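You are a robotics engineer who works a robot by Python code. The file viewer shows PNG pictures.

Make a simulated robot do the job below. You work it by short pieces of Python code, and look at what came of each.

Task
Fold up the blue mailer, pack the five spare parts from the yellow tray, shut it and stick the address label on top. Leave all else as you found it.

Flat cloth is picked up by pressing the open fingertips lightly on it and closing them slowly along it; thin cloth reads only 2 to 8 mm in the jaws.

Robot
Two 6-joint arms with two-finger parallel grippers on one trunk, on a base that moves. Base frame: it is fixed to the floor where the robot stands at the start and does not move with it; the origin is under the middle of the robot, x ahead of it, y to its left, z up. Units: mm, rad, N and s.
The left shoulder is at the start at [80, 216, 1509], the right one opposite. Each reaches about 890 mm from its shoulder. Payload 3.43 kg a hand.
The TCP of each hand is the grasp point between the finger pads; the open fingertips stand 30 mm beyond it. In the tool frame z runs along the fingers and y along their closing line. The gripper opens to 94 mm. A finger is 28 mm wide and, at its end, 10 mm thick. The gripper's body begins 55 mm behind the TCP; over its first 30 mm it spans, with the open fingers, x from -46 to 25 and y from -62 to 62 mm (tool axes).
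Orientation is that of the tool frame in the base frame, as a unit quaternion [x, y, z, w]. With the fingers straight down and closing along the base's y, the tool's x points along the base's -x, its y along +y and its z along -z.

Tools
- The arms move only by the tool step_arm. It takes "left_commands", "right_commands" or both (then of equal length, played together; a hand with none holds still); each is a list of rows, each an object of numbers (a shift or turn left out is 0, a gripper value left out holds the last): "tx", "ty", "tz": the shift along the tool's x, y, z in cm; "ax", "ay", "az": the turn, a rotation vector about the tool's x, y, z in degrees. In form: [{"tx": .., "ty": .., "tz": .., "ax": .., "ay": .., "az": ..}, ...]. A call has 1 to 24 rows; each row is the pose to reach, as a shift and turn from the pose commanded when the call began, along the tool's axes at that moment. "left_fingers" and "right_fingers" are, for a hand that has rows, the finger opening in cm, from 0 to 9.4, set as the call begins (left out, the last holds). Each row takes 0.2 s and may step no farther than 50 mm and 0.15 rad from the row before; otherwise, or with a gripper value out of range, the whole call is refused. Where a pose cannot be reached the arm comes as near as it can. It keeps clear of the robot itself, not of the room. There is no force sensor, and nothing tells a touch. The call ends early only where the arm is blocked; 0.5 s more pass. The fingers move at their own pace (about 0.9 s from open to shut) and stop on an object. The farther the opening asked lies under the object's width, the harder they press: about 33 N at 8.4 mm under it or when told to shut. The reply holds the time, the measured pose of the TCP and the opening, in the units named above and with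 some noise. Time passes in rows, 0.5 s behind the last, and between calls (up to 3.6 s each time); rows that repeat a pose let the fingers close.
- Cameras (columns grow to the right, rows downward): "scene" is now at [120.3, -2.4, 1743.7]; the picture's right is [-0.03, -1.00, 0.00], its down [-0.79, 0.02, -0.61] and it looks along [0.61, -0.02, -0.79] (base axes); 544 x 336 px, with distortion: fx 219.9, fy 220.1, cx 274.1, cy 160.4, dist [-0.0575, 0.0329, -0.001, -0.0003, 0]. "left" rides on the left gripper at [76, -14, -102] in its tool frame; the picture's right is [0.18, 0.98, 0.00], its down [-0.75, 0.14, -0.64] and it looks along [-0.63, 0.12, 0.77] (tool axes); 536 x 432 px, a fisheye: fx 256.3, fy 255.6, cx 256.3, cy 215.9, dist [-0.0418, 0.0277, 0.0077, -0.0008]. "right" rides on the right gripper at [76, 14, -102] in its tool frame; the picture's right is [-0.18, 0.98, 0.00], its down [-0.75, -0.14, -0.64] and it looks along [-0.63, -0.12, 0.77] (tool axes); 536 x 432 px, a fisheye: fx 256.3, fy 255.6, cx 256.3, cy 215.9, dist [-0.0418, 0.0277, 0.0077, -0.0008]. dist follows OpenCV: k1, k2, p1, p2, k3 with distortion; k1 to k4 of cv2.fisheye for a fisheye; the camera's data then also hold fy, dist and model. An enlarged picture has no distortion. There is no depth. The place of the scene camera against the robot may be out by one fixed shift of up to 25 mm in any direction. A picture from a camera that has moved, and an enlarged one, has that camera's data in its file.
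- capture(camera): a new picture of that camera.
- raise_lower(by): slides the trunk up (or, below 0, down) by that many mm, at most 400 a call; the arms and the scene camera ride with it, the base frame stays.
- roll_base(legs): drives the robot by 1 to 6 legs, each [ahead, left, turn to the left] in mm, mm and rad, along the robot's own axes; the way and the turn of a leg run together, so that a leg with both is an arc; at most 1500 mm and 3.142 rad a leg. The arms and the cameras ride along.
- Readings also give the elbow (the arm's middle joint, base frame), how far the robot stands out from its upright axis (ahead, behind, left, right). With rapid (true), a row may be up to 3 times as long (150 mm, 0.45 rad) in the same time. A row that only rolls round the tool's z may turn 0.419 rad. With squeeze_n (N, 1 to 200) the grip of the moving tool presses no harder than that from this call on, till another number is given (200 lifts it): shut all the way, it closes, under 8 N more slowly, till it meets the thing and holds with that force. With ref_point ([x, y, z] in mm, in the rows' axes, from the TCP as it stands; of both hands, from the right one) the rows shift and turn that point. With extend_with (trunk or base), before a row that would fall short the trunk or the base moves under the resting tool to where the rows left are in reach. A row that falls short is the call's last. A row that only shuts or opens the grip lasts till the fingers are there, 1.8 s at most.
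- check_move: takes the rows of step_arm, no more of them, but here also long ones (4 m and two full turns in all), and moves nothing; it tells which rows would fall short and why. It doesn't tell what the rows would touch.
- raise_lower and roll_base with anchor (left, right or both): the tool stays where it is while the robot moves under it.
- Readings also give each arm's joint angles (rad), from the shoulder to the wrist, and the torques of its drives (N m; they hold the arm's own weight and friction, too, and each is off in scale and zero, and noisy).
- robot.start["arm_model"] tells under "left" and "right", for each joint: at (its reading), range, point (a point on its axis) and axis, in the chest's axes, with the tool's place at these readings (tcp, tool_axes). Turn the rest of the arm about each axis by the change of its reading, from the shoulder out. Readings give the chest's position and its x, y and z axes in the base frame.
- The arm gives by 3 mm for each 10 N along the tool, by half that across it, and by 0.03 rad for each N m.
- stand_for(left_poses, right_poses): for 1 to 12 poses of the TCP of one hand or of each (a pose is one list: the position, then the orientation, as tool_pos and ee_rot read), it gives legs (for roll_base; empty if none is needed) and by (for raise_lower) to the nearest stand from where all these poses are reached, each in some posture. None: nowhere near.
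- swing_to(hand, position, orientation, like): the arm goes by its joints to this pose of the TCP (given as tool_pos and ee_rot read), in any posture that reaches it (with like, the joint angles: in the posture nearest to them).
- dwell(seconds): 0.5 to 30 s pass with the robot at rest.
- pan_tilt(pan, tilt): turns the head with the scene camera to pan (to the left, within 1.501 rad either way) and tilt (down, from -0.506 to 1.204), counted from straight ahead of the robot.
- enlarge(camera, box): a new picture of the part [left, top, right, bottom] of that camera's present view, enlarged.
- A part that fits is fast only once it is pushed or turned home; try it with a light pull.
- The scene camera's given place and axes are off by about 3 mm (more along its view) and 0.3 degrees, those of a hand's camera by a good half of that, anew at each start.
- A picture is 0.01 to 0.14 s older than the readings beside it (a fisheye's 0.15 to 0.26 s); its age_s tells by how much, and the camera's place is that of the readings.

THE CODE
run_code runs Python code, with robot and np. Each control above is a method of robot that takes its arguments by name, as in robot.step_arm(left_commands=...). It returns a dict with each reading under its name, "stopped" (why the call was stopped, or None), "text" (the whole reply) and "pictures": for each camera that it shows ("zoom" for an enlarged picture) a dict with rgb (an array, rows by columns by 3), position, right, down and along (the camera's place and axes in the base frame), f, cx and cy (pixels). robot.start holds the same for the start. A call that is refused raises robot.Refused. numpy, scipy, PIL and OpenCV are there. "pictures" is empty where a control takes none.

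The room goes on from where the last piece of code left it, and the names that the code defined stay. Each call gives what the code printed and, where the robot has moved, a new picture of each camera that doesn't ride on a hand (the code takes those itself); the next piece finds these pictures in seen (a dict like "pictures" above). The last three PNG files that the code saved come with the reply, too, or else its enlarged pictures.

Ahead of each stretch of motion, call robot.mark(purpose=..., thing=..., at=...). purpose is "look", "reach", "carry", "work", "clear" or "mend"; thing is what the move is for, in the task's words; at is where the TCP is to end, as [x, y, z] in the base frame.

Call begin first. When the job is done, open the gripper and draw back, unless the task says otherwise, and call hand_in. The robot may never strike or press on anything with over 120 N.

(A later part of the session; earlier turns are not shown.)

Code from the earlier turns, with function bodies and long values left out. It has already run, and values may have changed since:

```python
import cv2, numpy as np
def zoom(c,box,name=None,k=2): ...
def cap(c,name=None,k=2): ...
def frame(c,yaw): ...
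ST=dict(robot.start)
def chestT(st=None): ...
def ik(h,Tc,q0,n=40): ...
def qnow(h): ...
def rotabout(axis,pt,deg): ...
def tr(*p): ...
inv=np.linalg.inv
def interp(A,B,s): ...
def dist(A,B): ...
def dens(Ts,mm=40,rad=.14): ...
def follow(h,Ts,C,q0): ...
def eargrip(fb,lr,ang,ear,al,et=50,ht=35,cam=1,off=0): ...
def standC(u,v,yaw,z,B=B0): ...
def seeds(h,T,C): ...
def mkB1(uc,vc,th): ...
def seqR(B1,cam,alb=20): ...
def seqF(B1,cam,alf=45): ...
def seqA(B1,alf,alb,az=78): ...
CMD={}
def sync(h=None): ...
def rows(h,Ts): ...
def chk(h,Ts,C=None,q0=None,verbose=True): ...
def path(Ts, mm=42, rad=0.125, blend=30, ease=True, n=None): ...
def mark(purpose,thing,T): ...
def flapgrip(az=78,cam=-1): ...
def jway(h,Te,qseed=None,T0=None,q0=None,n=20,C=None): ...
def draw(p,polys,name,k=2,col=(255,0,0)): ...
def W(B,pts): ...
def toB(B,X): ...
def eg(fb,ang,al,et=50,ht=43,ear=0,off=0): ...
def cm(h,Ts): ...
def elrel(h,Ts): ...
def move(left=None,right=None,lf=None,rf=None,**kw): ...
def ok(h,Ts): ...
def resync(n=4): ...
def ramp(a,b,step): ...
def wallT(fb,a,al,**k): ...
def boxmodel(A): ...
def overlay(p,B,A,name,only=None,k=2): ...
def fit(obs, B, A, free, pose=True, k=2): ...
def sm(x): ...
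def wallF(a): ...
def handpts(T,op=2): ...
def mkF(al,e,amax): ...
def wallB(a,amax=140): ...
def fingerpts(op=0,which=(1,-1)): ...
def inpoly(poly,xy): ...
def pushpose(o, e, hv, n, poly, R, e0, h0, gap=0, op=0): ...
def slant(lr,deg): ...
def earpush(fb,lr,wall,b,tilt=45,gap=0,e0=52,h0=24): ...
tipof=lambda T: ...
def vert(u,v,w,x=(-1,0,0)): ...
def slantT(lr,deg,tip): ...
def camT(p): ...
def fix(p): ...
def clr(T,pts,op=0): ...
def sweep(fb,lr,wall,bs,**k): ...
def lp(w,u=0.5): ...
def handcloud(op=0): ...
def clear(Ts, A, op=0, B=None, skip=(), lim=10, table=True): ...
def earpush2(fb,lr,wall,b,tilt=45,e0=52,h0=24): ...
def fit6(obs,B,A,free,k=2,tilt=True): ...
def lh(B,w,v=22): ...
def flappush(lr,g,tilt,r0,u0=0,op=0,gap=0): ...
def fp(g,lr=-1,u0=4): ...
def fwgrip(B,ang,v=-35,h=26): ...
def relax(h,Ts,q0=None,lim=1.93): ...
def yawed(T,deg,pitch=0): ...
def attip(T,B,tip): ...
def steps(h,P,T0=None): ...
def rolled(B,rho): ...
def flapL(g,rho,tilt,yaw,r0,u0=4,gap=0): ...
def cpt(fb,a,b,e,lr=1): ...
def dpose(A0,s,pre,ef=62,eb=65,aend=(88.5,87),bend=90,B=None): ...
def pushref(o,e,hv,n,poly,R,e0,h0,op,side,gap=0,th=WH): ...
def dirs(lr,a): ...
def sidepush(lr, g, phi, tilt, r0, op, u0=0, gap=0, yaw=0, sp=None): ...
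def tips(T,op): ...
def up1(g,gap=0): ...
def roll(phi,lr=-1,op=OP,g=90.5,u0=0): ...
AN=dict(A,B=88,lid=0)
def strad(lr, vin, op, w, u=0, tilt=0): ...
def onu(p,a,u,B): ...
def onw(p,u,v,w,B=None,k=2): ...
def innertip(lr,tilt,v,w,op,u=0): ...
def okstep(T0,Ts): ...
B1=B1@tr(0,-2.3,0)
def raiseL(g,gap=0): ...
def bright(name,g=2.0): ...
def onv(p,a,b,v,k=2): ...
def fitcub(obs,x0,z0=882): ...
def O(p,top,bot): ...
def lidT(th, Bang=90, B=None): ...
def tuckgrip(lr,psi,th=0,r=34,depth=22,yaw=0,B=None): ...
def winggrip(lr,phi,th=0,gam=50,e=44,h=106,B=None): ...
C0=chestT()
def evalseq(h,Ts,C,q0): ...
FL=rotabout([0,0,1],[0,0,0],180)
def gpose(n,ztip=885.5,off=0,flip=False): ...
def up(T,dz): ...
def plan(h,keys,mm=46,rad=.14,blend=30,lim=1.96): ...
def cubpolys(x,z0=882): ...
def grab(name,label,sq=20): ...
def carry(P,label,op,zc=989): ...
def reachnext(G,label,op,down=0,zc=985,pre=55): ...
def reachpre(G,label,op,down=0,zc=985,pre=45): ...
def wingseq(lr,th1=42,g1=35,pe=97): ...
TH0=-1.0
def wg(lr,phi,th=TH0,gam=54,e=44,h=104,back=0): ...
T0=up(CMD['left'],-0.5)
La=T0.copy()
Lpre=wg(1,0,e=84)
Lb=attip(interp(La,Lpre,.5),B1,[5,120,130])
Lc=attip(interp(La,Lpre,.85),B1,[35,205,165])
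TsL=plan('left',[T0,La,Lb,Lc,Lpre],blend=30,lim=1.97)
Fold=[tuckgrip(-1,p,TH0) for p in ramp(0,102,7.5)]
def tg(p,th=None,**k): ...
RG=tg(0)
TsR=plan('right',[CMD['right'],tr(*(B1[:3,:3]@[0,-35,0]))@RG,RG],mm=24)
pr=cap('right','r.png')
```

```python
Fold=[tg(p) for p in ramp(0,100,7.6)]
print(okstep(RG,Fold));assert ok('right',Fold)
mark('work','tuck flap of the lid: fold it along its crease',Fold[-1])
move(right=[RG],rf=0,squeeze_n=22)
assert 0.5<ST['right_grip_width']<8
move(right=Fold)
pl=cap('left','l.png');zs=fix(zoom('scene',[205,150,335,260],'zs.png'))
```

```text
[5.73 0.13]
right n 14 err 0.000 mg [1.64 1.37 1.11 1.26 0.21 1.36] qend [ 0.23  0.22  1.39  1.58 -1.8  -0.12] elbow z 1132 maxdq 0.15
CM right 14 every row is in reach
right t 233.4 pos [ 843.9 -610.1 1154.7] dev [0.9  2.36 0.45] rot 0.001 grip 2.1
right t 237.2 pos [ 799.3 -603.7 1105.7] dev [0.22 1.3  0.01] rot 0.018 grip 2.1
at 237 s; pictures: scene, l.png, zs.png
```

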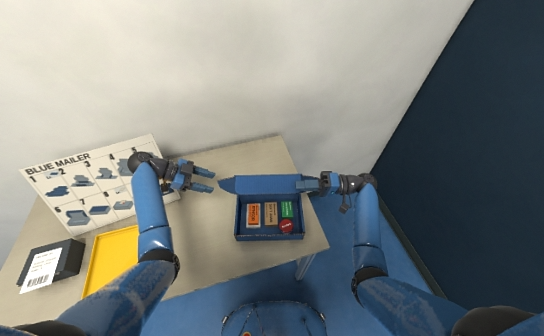

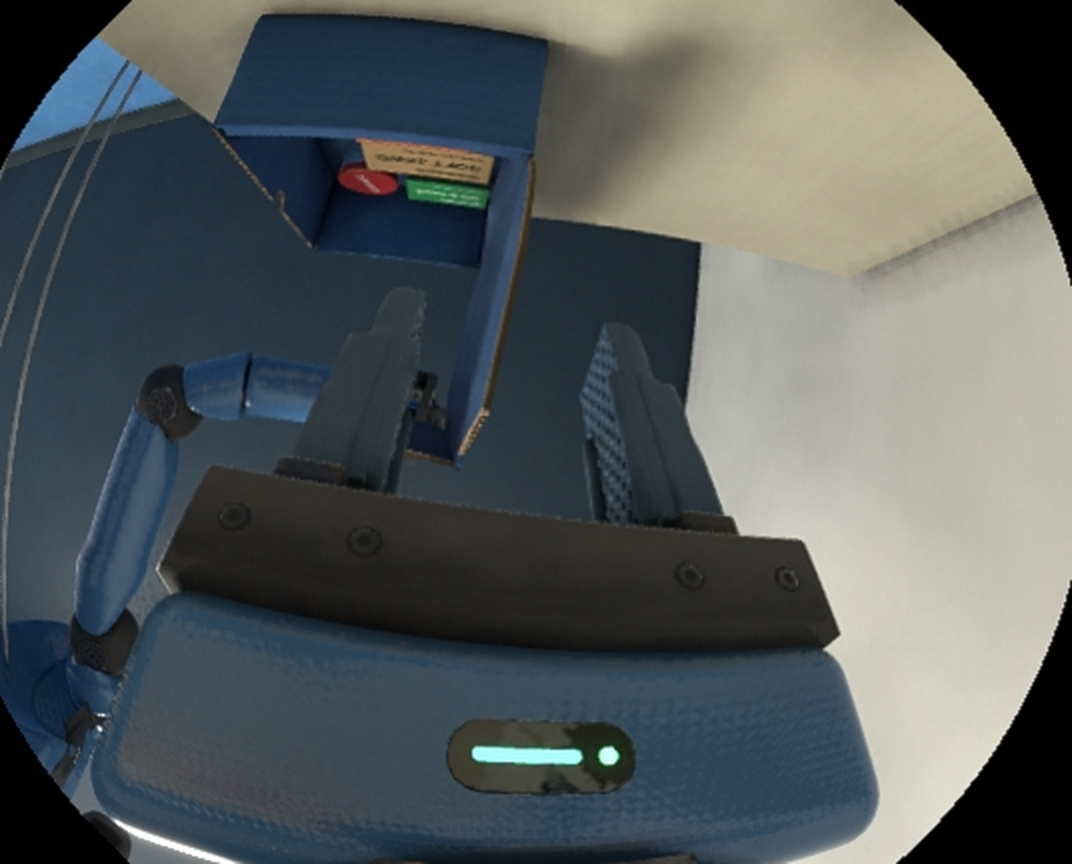

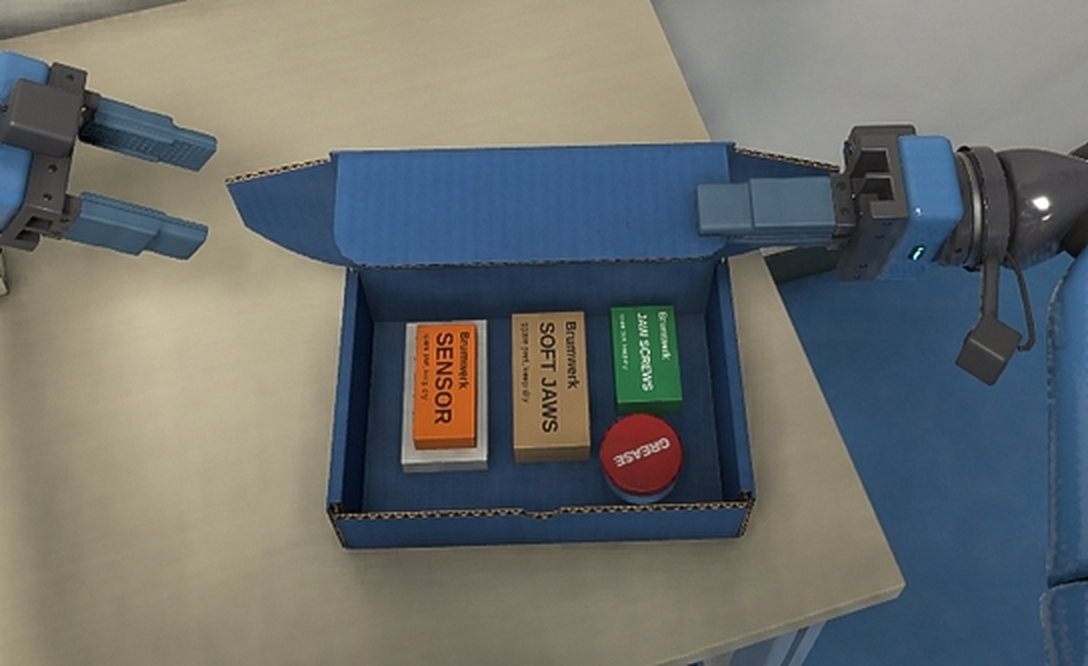

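```python
T0=CMD['right'];T1=tr(*(B1[:3,:3]@[-12,-42,0]))@T0
mark('clear','tuck flap of the lid',T1)
move(right=[T0]*4+path([T0,T1],mm=22),rf=76)
pl=cap('left','l.png');pr=cap('right','r.png');zs=fix(zoom('scene',[205,150,335,260],'zs.png'))
```

```text
right t 240.8 pos [ 780.9 -643.8 1105.6] dev [ 0.69  0.6  -0.09] rot 0.005 grip 75.8
at 241 s; pictures: scene, l.png, r.png, zs.png
```

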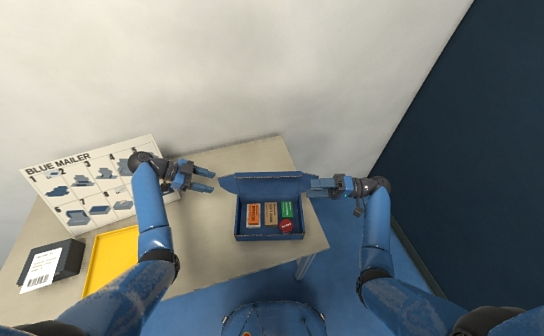

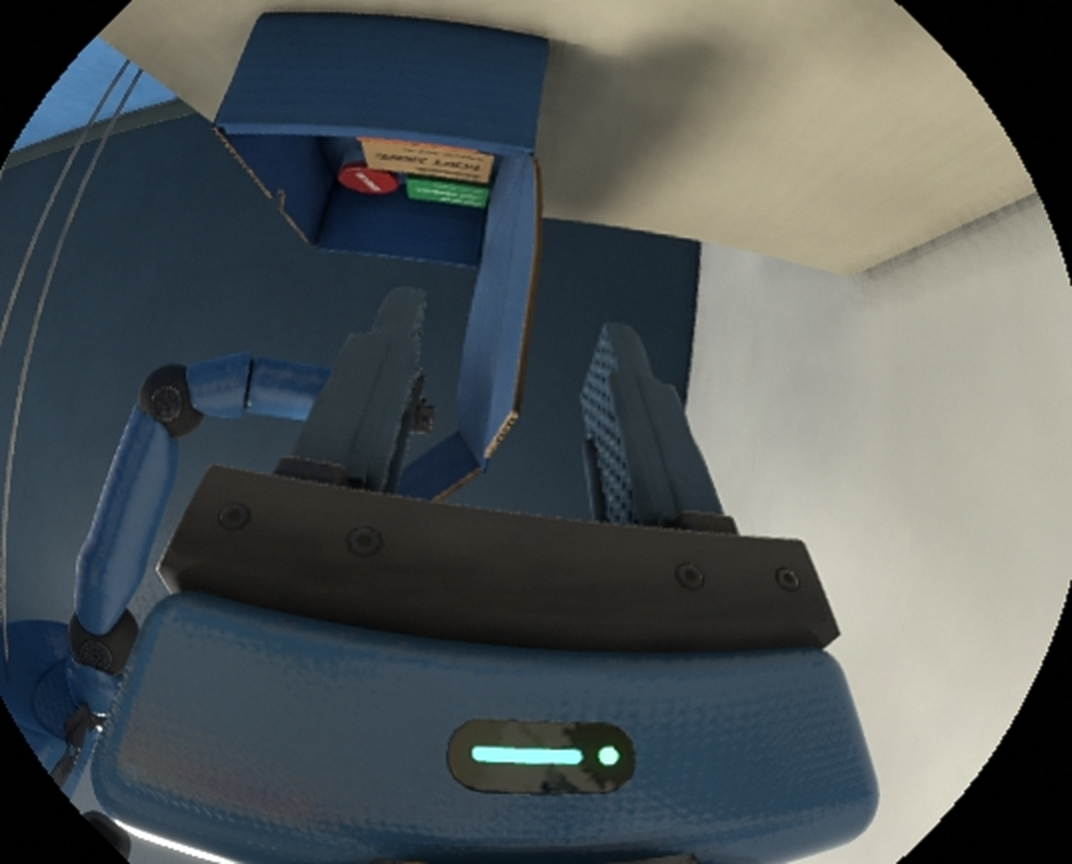

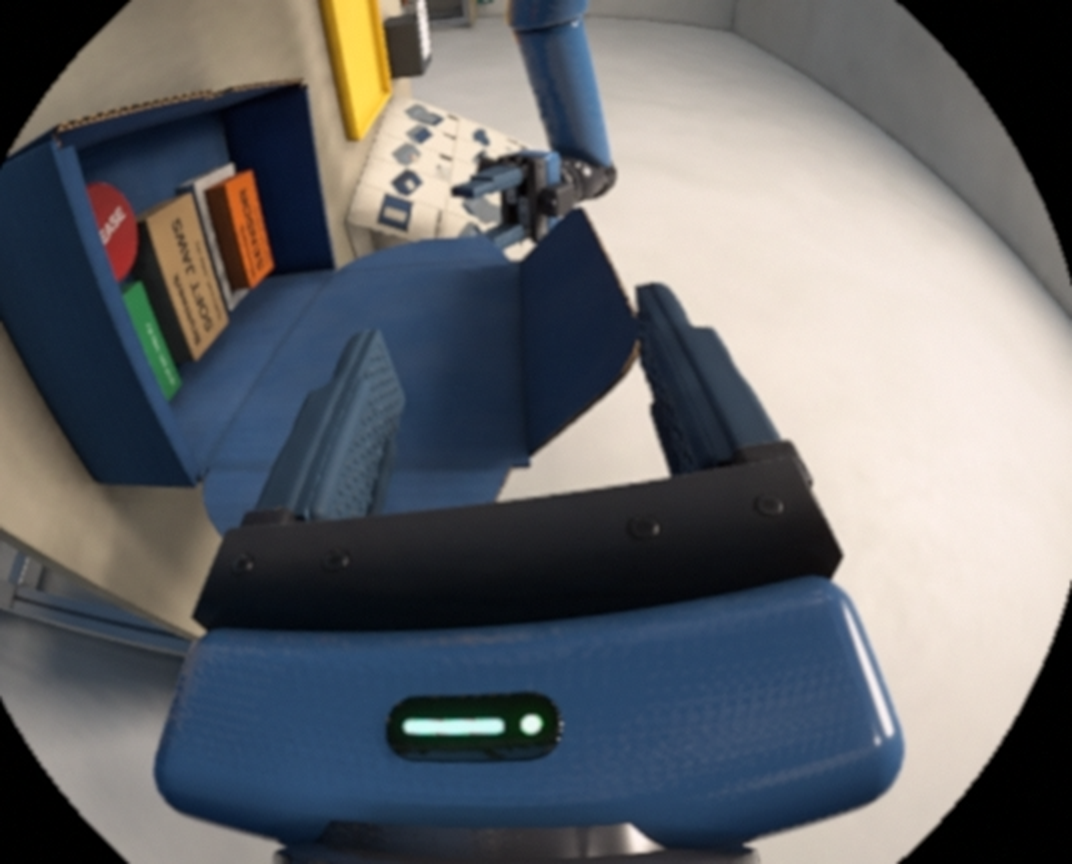

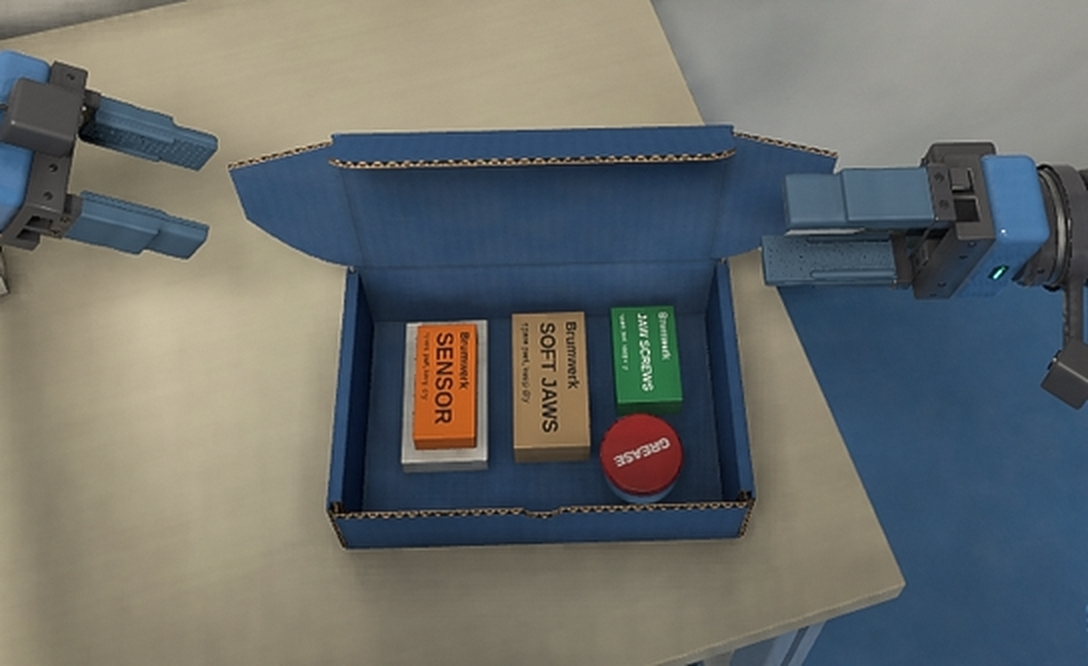

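```python
AN['tuck']=48
obs=[(zs,'F',2,332,517),(zs,'F',1,752,505),(zs,'lid',2,333,135),(zs,'lid',1,733,126),(zs,'base',1,343,547),(zs,'base',0,743,536),(zs,'wL',6,229,167),(zs,'wR',6,837,155),(zs,'wL',5,246,217)]
Bs,As=fit(obs,B1,AN,['F','B','lid'])
obs=[(pl,'oL',0,263,14),(pl,'oL',3,549,39),(pl,'F',2,217,126),(pl,'F',1,314,245),(pl,'wL',6,516,413),(pl,'lid',2,484,468),(pl,'oL',2,537,150),
(pr,'F',1,60,130),(pr,'F',2,303,83),(pr,'oR',3,97,481),(pr,'oR',2,194,486),(pr,'lid',1,529,464),(pr,'lid',2,522,261),(pr,'tuck',4,581,209),(pr,'tuck',3,639,343),(pr,'wL',6,484,235)]
Bh,Ah=fit(obs,B1,AN,['F','B','lid','tuck'])
overlay(pr,Bh,Ah,'ro.png',only=['lid','tuck','wR','wL','B','oR','F']);overlay(pl,Bh,Ah,'lo.png',only=['lid','tuck','wL','B','oL','F'])
```

```text
shift [10.48 -3.09  0.26] {'F': np.float64(85.8), 'B': np.float64(90.3), 'lid': np.float64(-1.1)} res [1.  1.9 0.5 0.9 2.1 1.8 0.2 1.  0.8]
shift [13.35  2.6   0.7 ] {'F': np.float64(86.6), 'B': np.float64(92.0), 'lid': np.float64(-3.1), 'tuck': np.float64(47.5)} res [1.5 2.  1.7 1.6 3.  2.  2.2 2.9 1.5 1.6 0.7 2.  2.1 2.9 5.  1.7]
at 241 s; pictures: ro.png, lo.png
```

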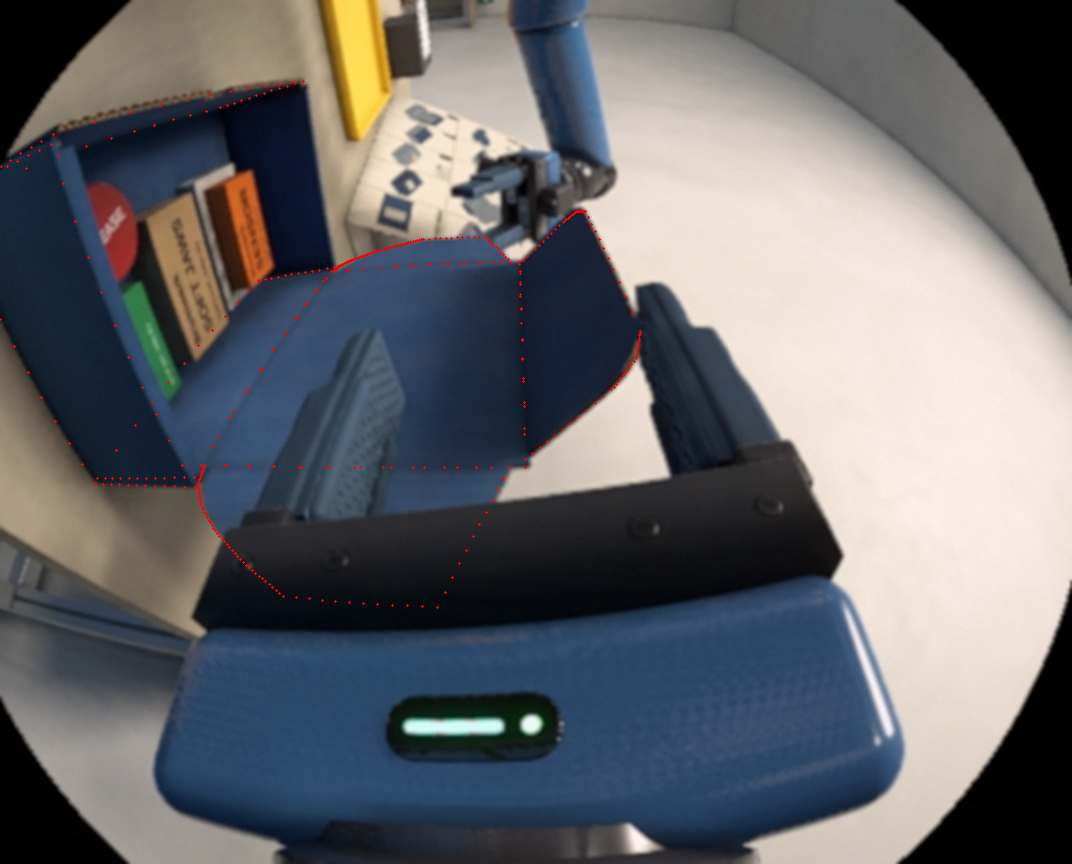

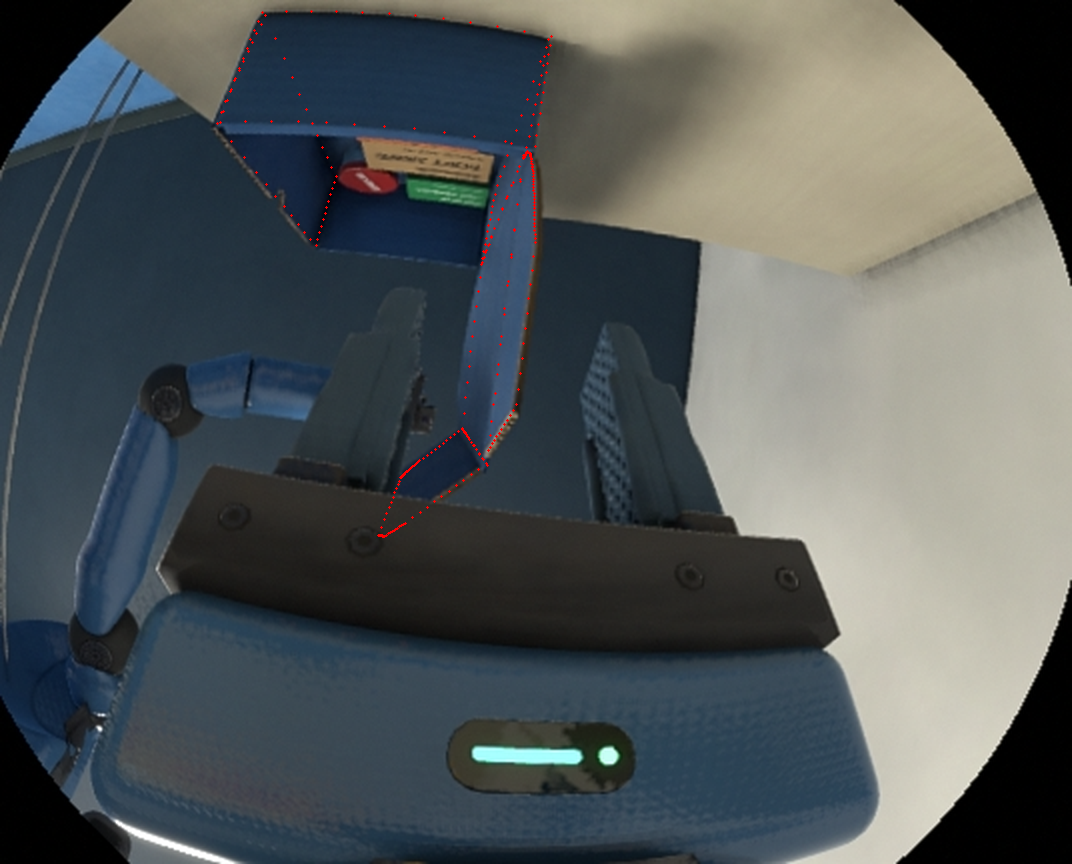

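```python
B1=B1@frame([12.7,-0.5,0],0.55);AN.update(lid=-1,tuck=47.5,F=86,B=90.3)
def wg(lr,phi,th=TH0,gam=40,e=47,h=108,back=0):
    return winggrip(lr,phi,th,gam,e,h)@FL@tr(0,0,-back)
C=chestT()
for lr,h in((1,'left'),(-1,'right')):
    q0=follow(h,dens([CMD[h],wg(lr,0,gam=54)]),C,qnow(h))[0][-1]
    for gam in (36,42,48):
        print(h,gam,[round(ik(h,inv(C)@wg(lr,p,gam=gam),q0)[0][4],2) for p in (0,6,12)],'pre',round(ik(h,inv(C)@wg(lr,8,gam=gam,e=84,h=104),q0)[0][4],2))
    Ts=[wg(lr,p) for p in range(8,99,10)]+[wg(lr,95,t) for t in range(0,46,5)]
    qs,e,mg,el=evalseq(h,Ts,C,q0);print(e,mg,qs[-1],el[-1])
    hc=np.concatenate(handcloud(4));print('lowest',[(t,round((hc@wg(lr,93,t)[:3,:3].T+wg(lr,93,t)[:3,3])[:,2].min())) for t in(35,40,45)])
```

```text
left 36 [np.float64(-2.02), np.float64(-1.99), np.float64(-1.95)] pre -2.01
left 42 [np.float64(-2.0), np.float64(-1.95), np.float64(-1.91)] pre -1.98
left 48 [np.float64(-1.97), np.float64(-1.93), np.float64(-1.88)] pre -1.95
0.00017715218527030173 [1.18 0.68 0.35 1.15 0.06 1.09] [-0.69 -0.46  1.77 -1.71 -0.75  1.91] [ -18.    296.04 -341.44]
lowest [(35, 946), (40, 924), (45, 903)]
right 36 [np.float64(-2.0), np.float64(-1.97), np.float64(-1.93)] pre -1.99
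right 42 [np.float64(-1.98), np.float64(-1.93), np.float64(-1.89)] pre -1.96
right 48 [np.float64(-1.95), np.float64(-1.9), np.float64(-1.85)] pre -1.93
0.00017209932376168447 [1.11 0.71 0.36 1.19 0.08 1.12] [-0.76 -0.43  1.76 -1.68 -0.81  1.88] [  -4.45 -295.52 -345.09]
lowest [(35, 946), (40, 924), (45, 903)]
at 241 s; pictures: none, as the robot has not moved
```

```python
def wg(lr,phi,th=TH0,gam=42,e=47,h=108,back=0):
    return winggrip(lr,phi,th,gam,e,h)@FL@tr(0,0,-back)
R0=CMD['right'];Rpre=wg(-1,8,e=86,h=104);RG=wg(-1,8);LG=wg(1,8)
Rm=attip(interp(R0,Rpre,.5),B1,[30,-190,200])
TsR=plan('right',[R0,Rm,Rpre,RG],blend=16,lim=1.975,mm=30)
TsL=plan('left',[CMD['left'],wg(1,8,e=78,h=105,gam=47),LG],blend=10,lim=1.975,mm=16,rad=.08)
print(len(TsR),len(TsL),[toB(B1,tipof(T)).round().tolist() for T in TsR],dist(TsR[-1],RG),dist(TsL[-1],LG))
clear(dens(TsR,6,.04),AN,op=40,lim=12);clear(dens(TsL,6,.04),AN,op=40,lim=12);clear(TsR[:3],AN,op=76,lim=12)
def wseq(lr,pe=97,th1=40):
    return [wg(lr,p) for p in ramp(8,pe,7.6)],[wg(lr,pe-(pe-92)*sm((t-8)/25),t) for t in ramp(TH0,th1,5)]
aL,bL=wseq(1);aR,bR=wseq(-1)
print(okstep(LG,aL+bL))
print(ok('left',TsL+aL+bL),ok('right',TsR+aR+bR))
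r=robot.check_move(left_commands=rows('left',[LG]+aL[2::3]+bL),right_commands=rows('right',[RG]+aR[2::3]+bR));print([l for l in r['text'].split('\n') if 'reach' in l or 'short' in l])
for T,(p,t) in zip([aL[-1],bL[3],bL[-1]],[(97,-1),(95,17),(92,40)]): clear([T],dict(AN,lid=t,wL=p,wR=p),op=2,skip=('wL',),lim=20)
```

```text
14 5 [[14.0, -137.0, 223.0], [17.0, -147.0, 219.0], [19.0, -156.0, 215.0], [22.0, -166.0, 210.0], [25.0, -176.0, 206.0], [29.0, -186.0, 202.0], [34.0, -191.0, 198.0], [40.0, -192.0, 194.0], [47.0, -194.0, 191.0], [54.0, -195.0, 188.0], [61.0, -197.0, 185.0], [68.0, -198.0, 182.0], [74.0, -173.0, 184.0], [75.0, -161.0, 185.0]] (np.float64(0.0), 9.94964218146067e-17) (np.float64(0.0), 3.1731884630631053e-16)
near: {('finger', 'wR'): (11.9, 45)}
near: {}
near: {}
[13.15  0.13]
left n 27 err 0.000 mg [1.24 0.67 0.34 1.27 0.04 1.27] qend [-0.62 -0.48  1.86 -1.6  -0.64  1.73] elbow z 1114 maxdq 0.29
CM left 14 every row is in reach
right n 36 err 0.000 mg [1.17 0.7  0.35 1.3  0.03 1.29] qend [-0.7  -0.45  1.84 -1.57 -0.71  1.71] elbow z 1114 maxdq 0.26
CM right 18 every row is in reach
True True
['every row is in reach']
near: {}
near: {}
near: {}
at 241 s; pictures: scene
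```

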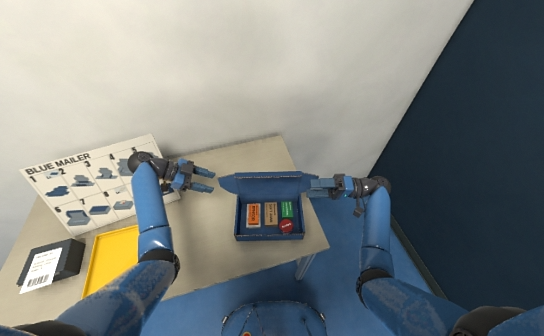

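```python
mark('reach','the two wings of the lid',RG)
move(left=[CMD['left']]*(len(TsR)-len(TsL))+TsL,right=TsR,lf=40,rf=40)
pl=cap('left','l.png');pr=cap('right','r.png');zs=fix(zoom('scene',[205,150,335,260],'zs.png'))
```

```text
left t 244.1 pos [ 895.9 -314.8 1087.8] dev [2.09 1.21 0.08] rot 0.004 grip 40.4
right t 244.1 pos [ 835.9 -671.8 1088.7] dev [-0.85  0.84  0.98] rot 0.003 grip 39.8
at 244 s; pictures: scene, l.png, r.png, zs.png
```

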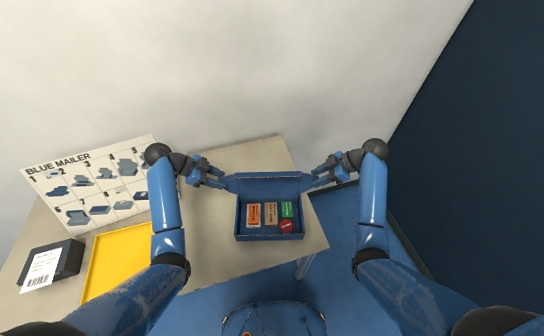

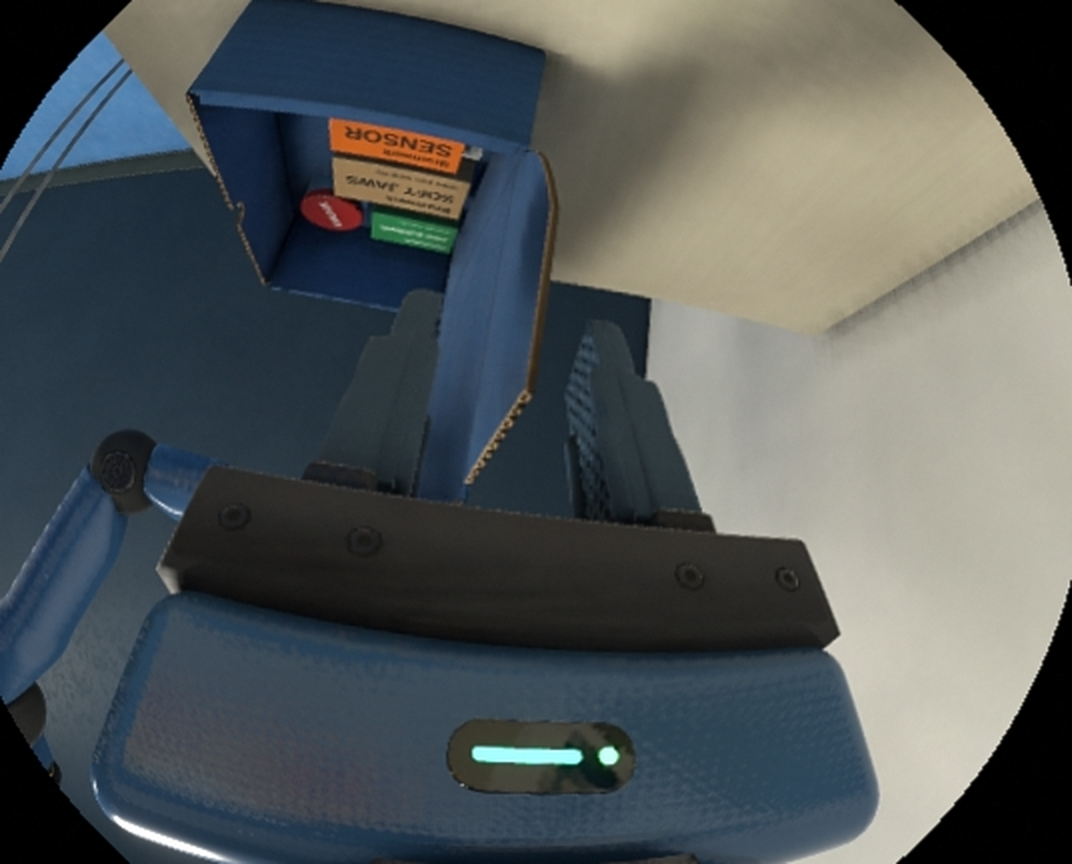

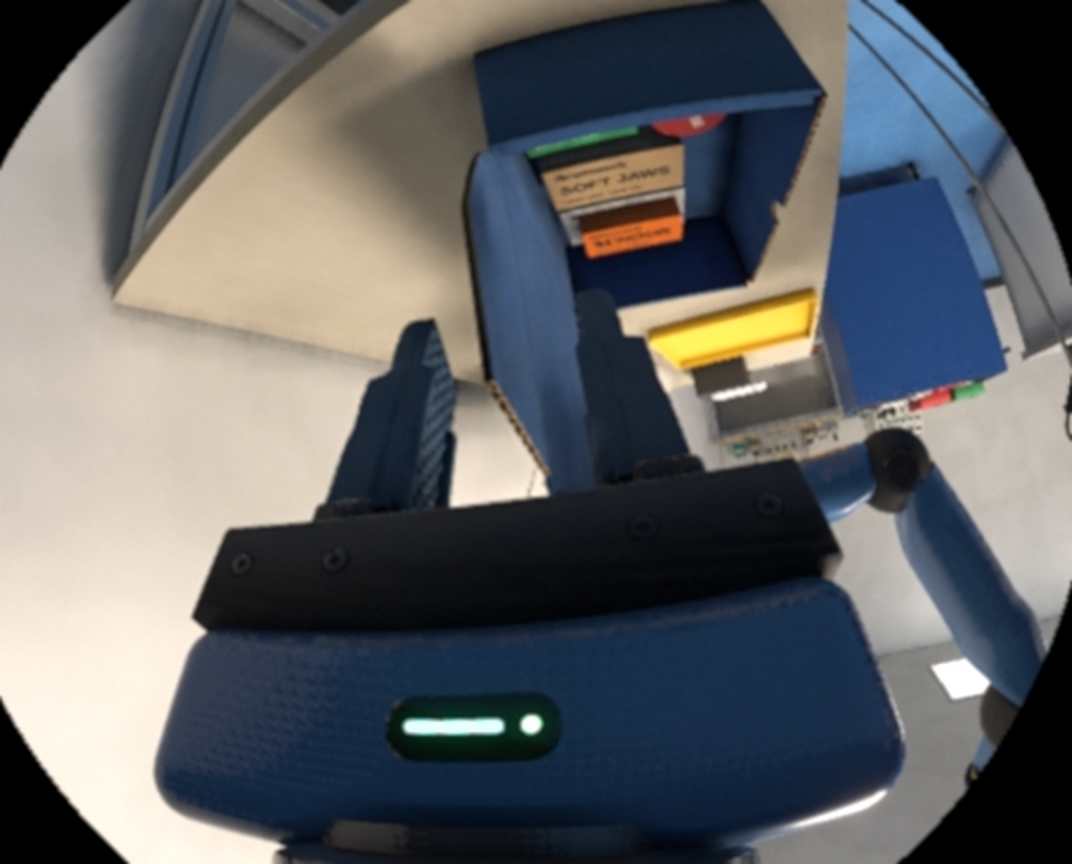

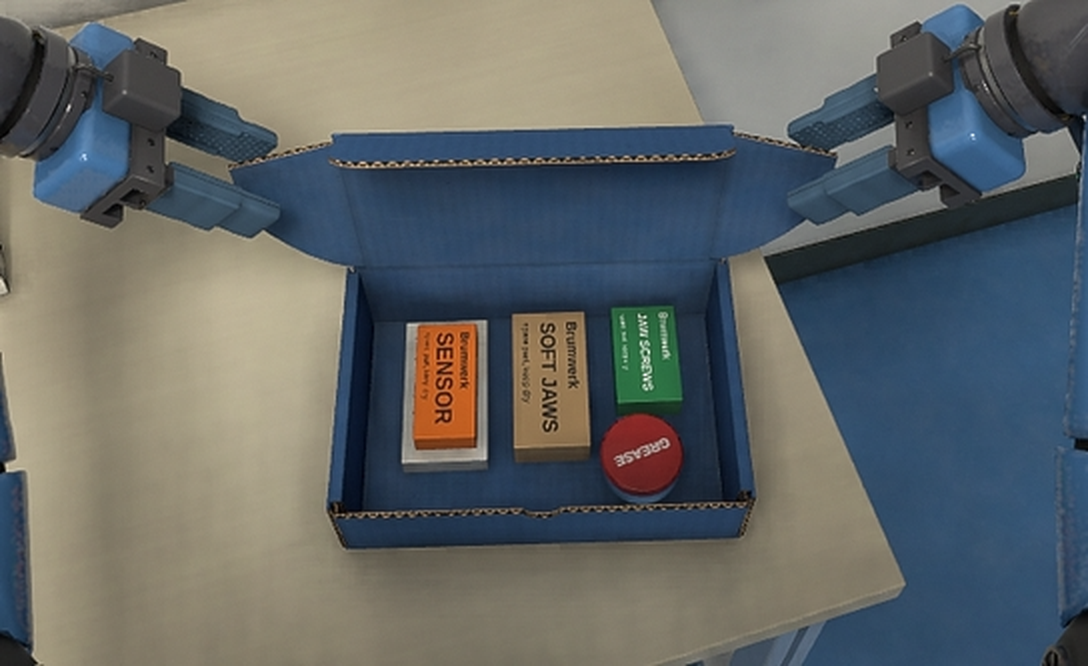

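```python
aL=[up(T,-min(1,.25*(i+1))) for i,T in enumerate(aL)];aR=[up(T,-min(1,.25*(i+1))) for i,T in enumerate(aR)]
mark('work','wings of the lid: fold them in along their creases',aR[-1])
move(left=[LG],right=[RG],lf=0,rf=0,squeeze_n=22)
assert 0.5<ST['right_grip_width']<8 and 0.5<ST['left_grip_width']<8
move(left=aL,right=aR)
pl=cap('left','l.png');pr=cap('right','r.png');zs=fix(zoom('scene',[215,150,325,250],'zs.png'))
```

```text
left t 245.9 pos [ 895.6 -315.2 1087.4] dev [ 1.79  0.81 -0.32] rot 0.002 grip 1.9
right t 245.9 pos [ 836.  -672.  1088.5] dev [-0.75  0.64  0.78] rot 0.003 grip 1.9
left t 248.8 pos [ 826.6 -379.3 1088.4] dev [2.19 0.16 0.66] rot 0.006 grip 2.0
right t 248.8 pos [ 789.6 -590.5 1089.4] dev [-1.01  0.21  1.66] rot 0.005 grip 2.0
at 249 s; pictures: scene, l.png, r.png, zs.png
```

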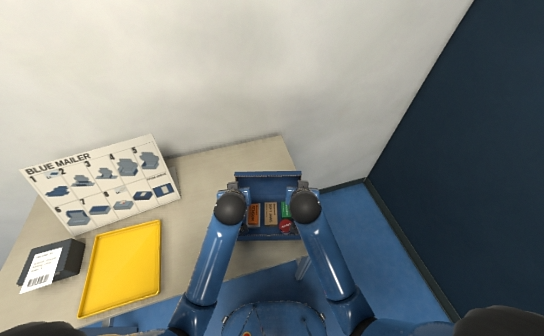

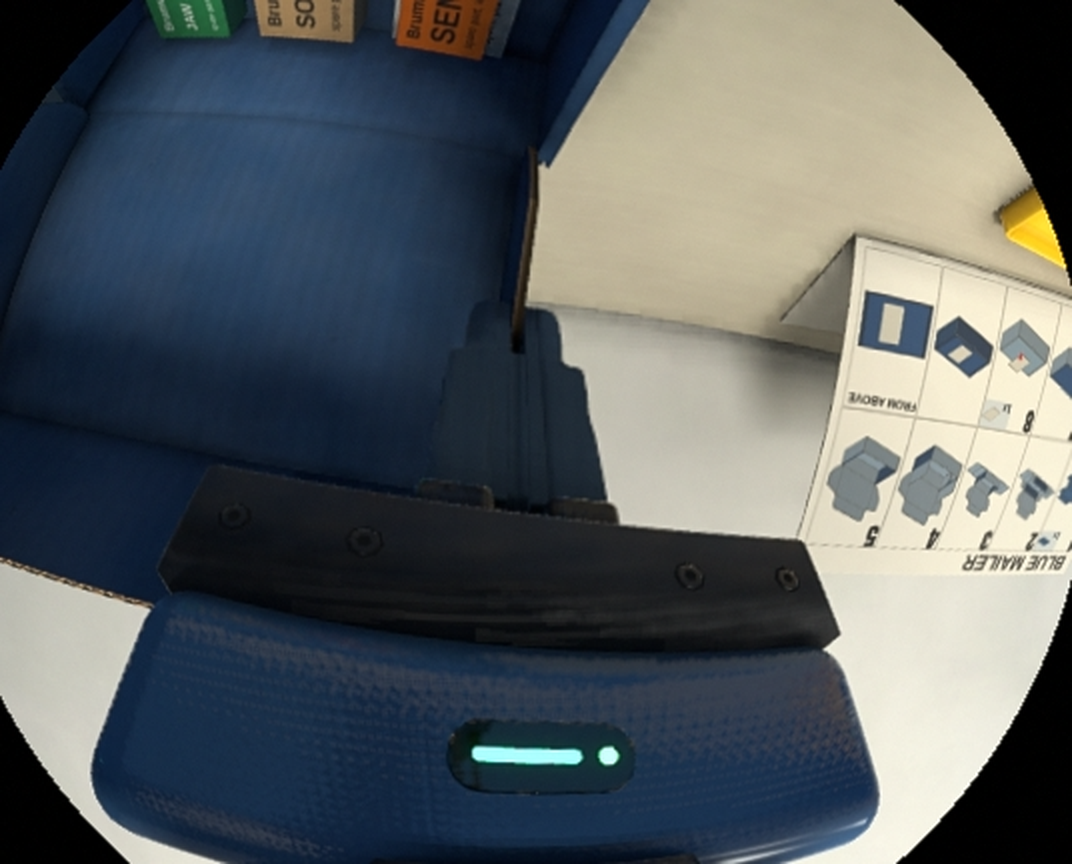

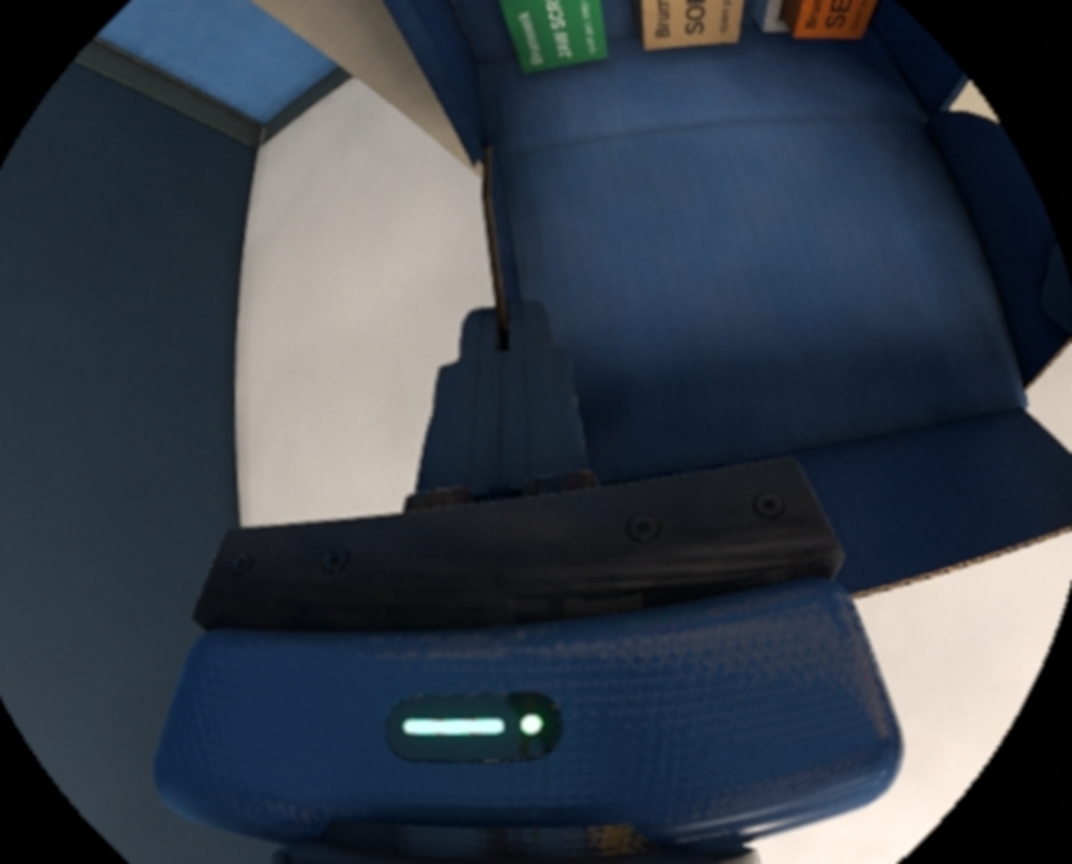

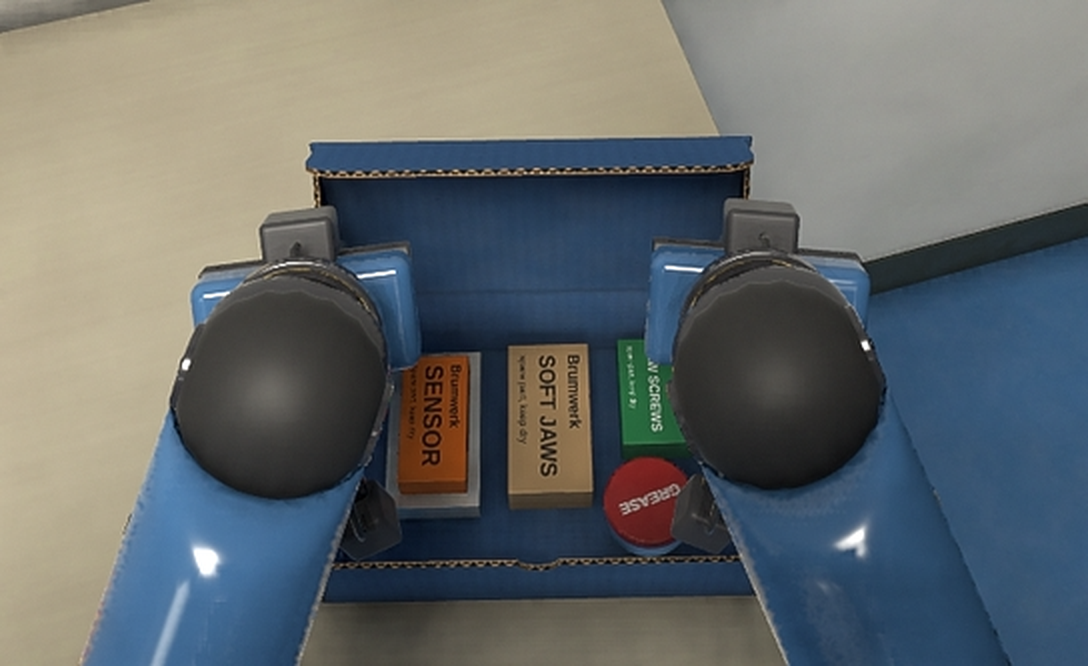

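```python
z1=zoom('left',[240,45,305,110],'z1.png');bright('z1.png',1.8)
z2=zoom('right',[210,45,275,110],'z2.png');bright('z2.png',1.8)
```

```text
at 249 s; pictures: z1.png, z2.png
```

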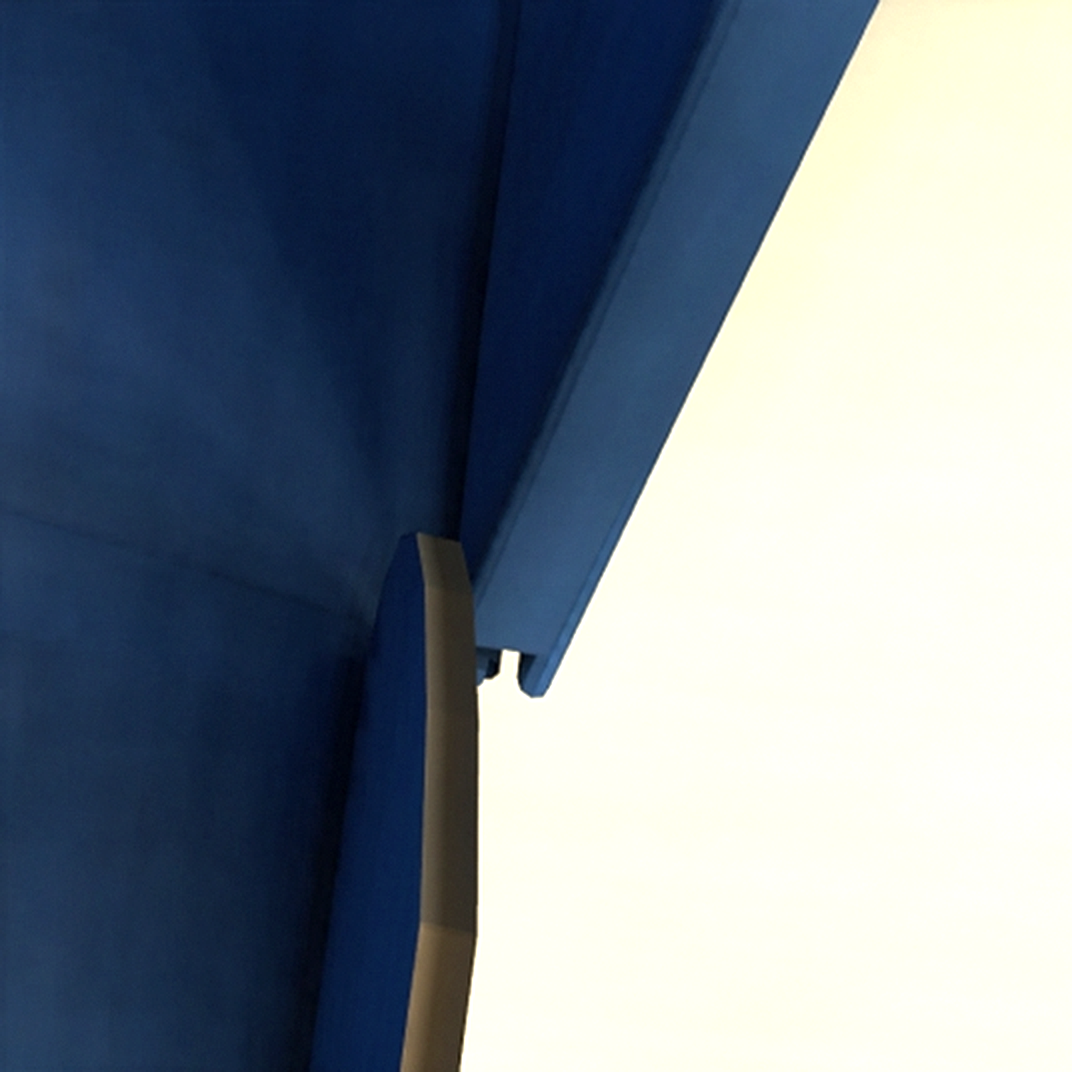

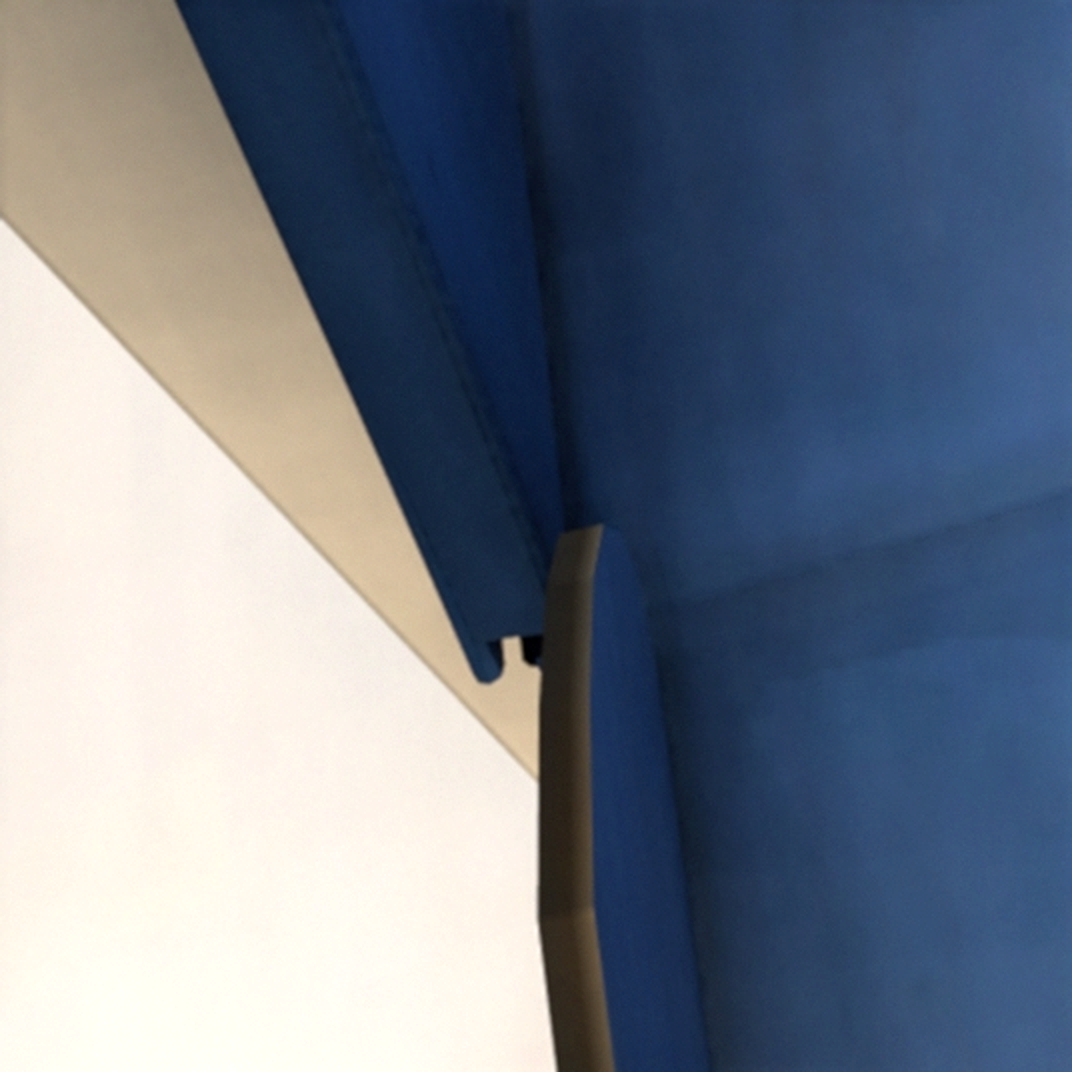

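```python
print('L wing outer/inner',onw(z1,462,542,89),onw(z1,415,532,89),'(40,28)',onw(z1,470,590,105),'wall in',onw(z1,545,420,79),onw(z1,720,10,79),'out',onw(z1,662,460,79))
print('R wing outer/inner',onw(z2,561,534,89),onw(z2,603,525,89),'(40,28)',onw(z2,550,585,105),'wall in',onw(z2,490,420,79),onw(z2,338,10,79),'out',onw(z2,376,460,79))
```

```text
L wing outer/inner [ 58.31 112.98  89.  ] [ 58.71 109.86  89.  ] (40,28) [ 43.75 110.68 105.  ] wall in [ 57.53 117.34  79.  ] [ 27.54 117.18  79.  ] out [ 57.61 125.69  79.  ]
R wing outer/inner [  55.47 -111.86   89.  ] [  55.84 -109.06   89.  ] (40,28) [  41.16 -109.72  105.  ] wall in [  55.52 -115.7    79.  ] [  25.74 -114.2    79.  ] out [  55.65 -123.92   79.  ]
at 249 s; pictures: none, as the robot has not moved
```

```python
def tiltseq(lr,th1=40): return [up(wg(lr,97-4*sm((t-12)/25),t),-1) for t in ramp(TH0,th1,5)]
bL=tiltseq(1);bR=tiltseq(-1)
mark('work','lid of the blue mailer: lower it with the wings inside the side walls',bR[-1])
move(left=bL,right=bR)
pl=cap('left','l.png');pr=cap('right','r.png');zs=fix(zoom('scene',[215,160,325,260],'zs.png'))
```

```text
left t 251.0 pos [ 755.8 -363.6 1013.6] dev [0.45 0.08 0.58] rot 0.009 grip 2.1
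right t 251.0 pos [ 720.1 -584.3 1015.3] dev [ 0.02 -0.15  2.28] rot 0.008 grip 2.0
at 251 s; pictures: scene, l.png, r.png, zs.png
```

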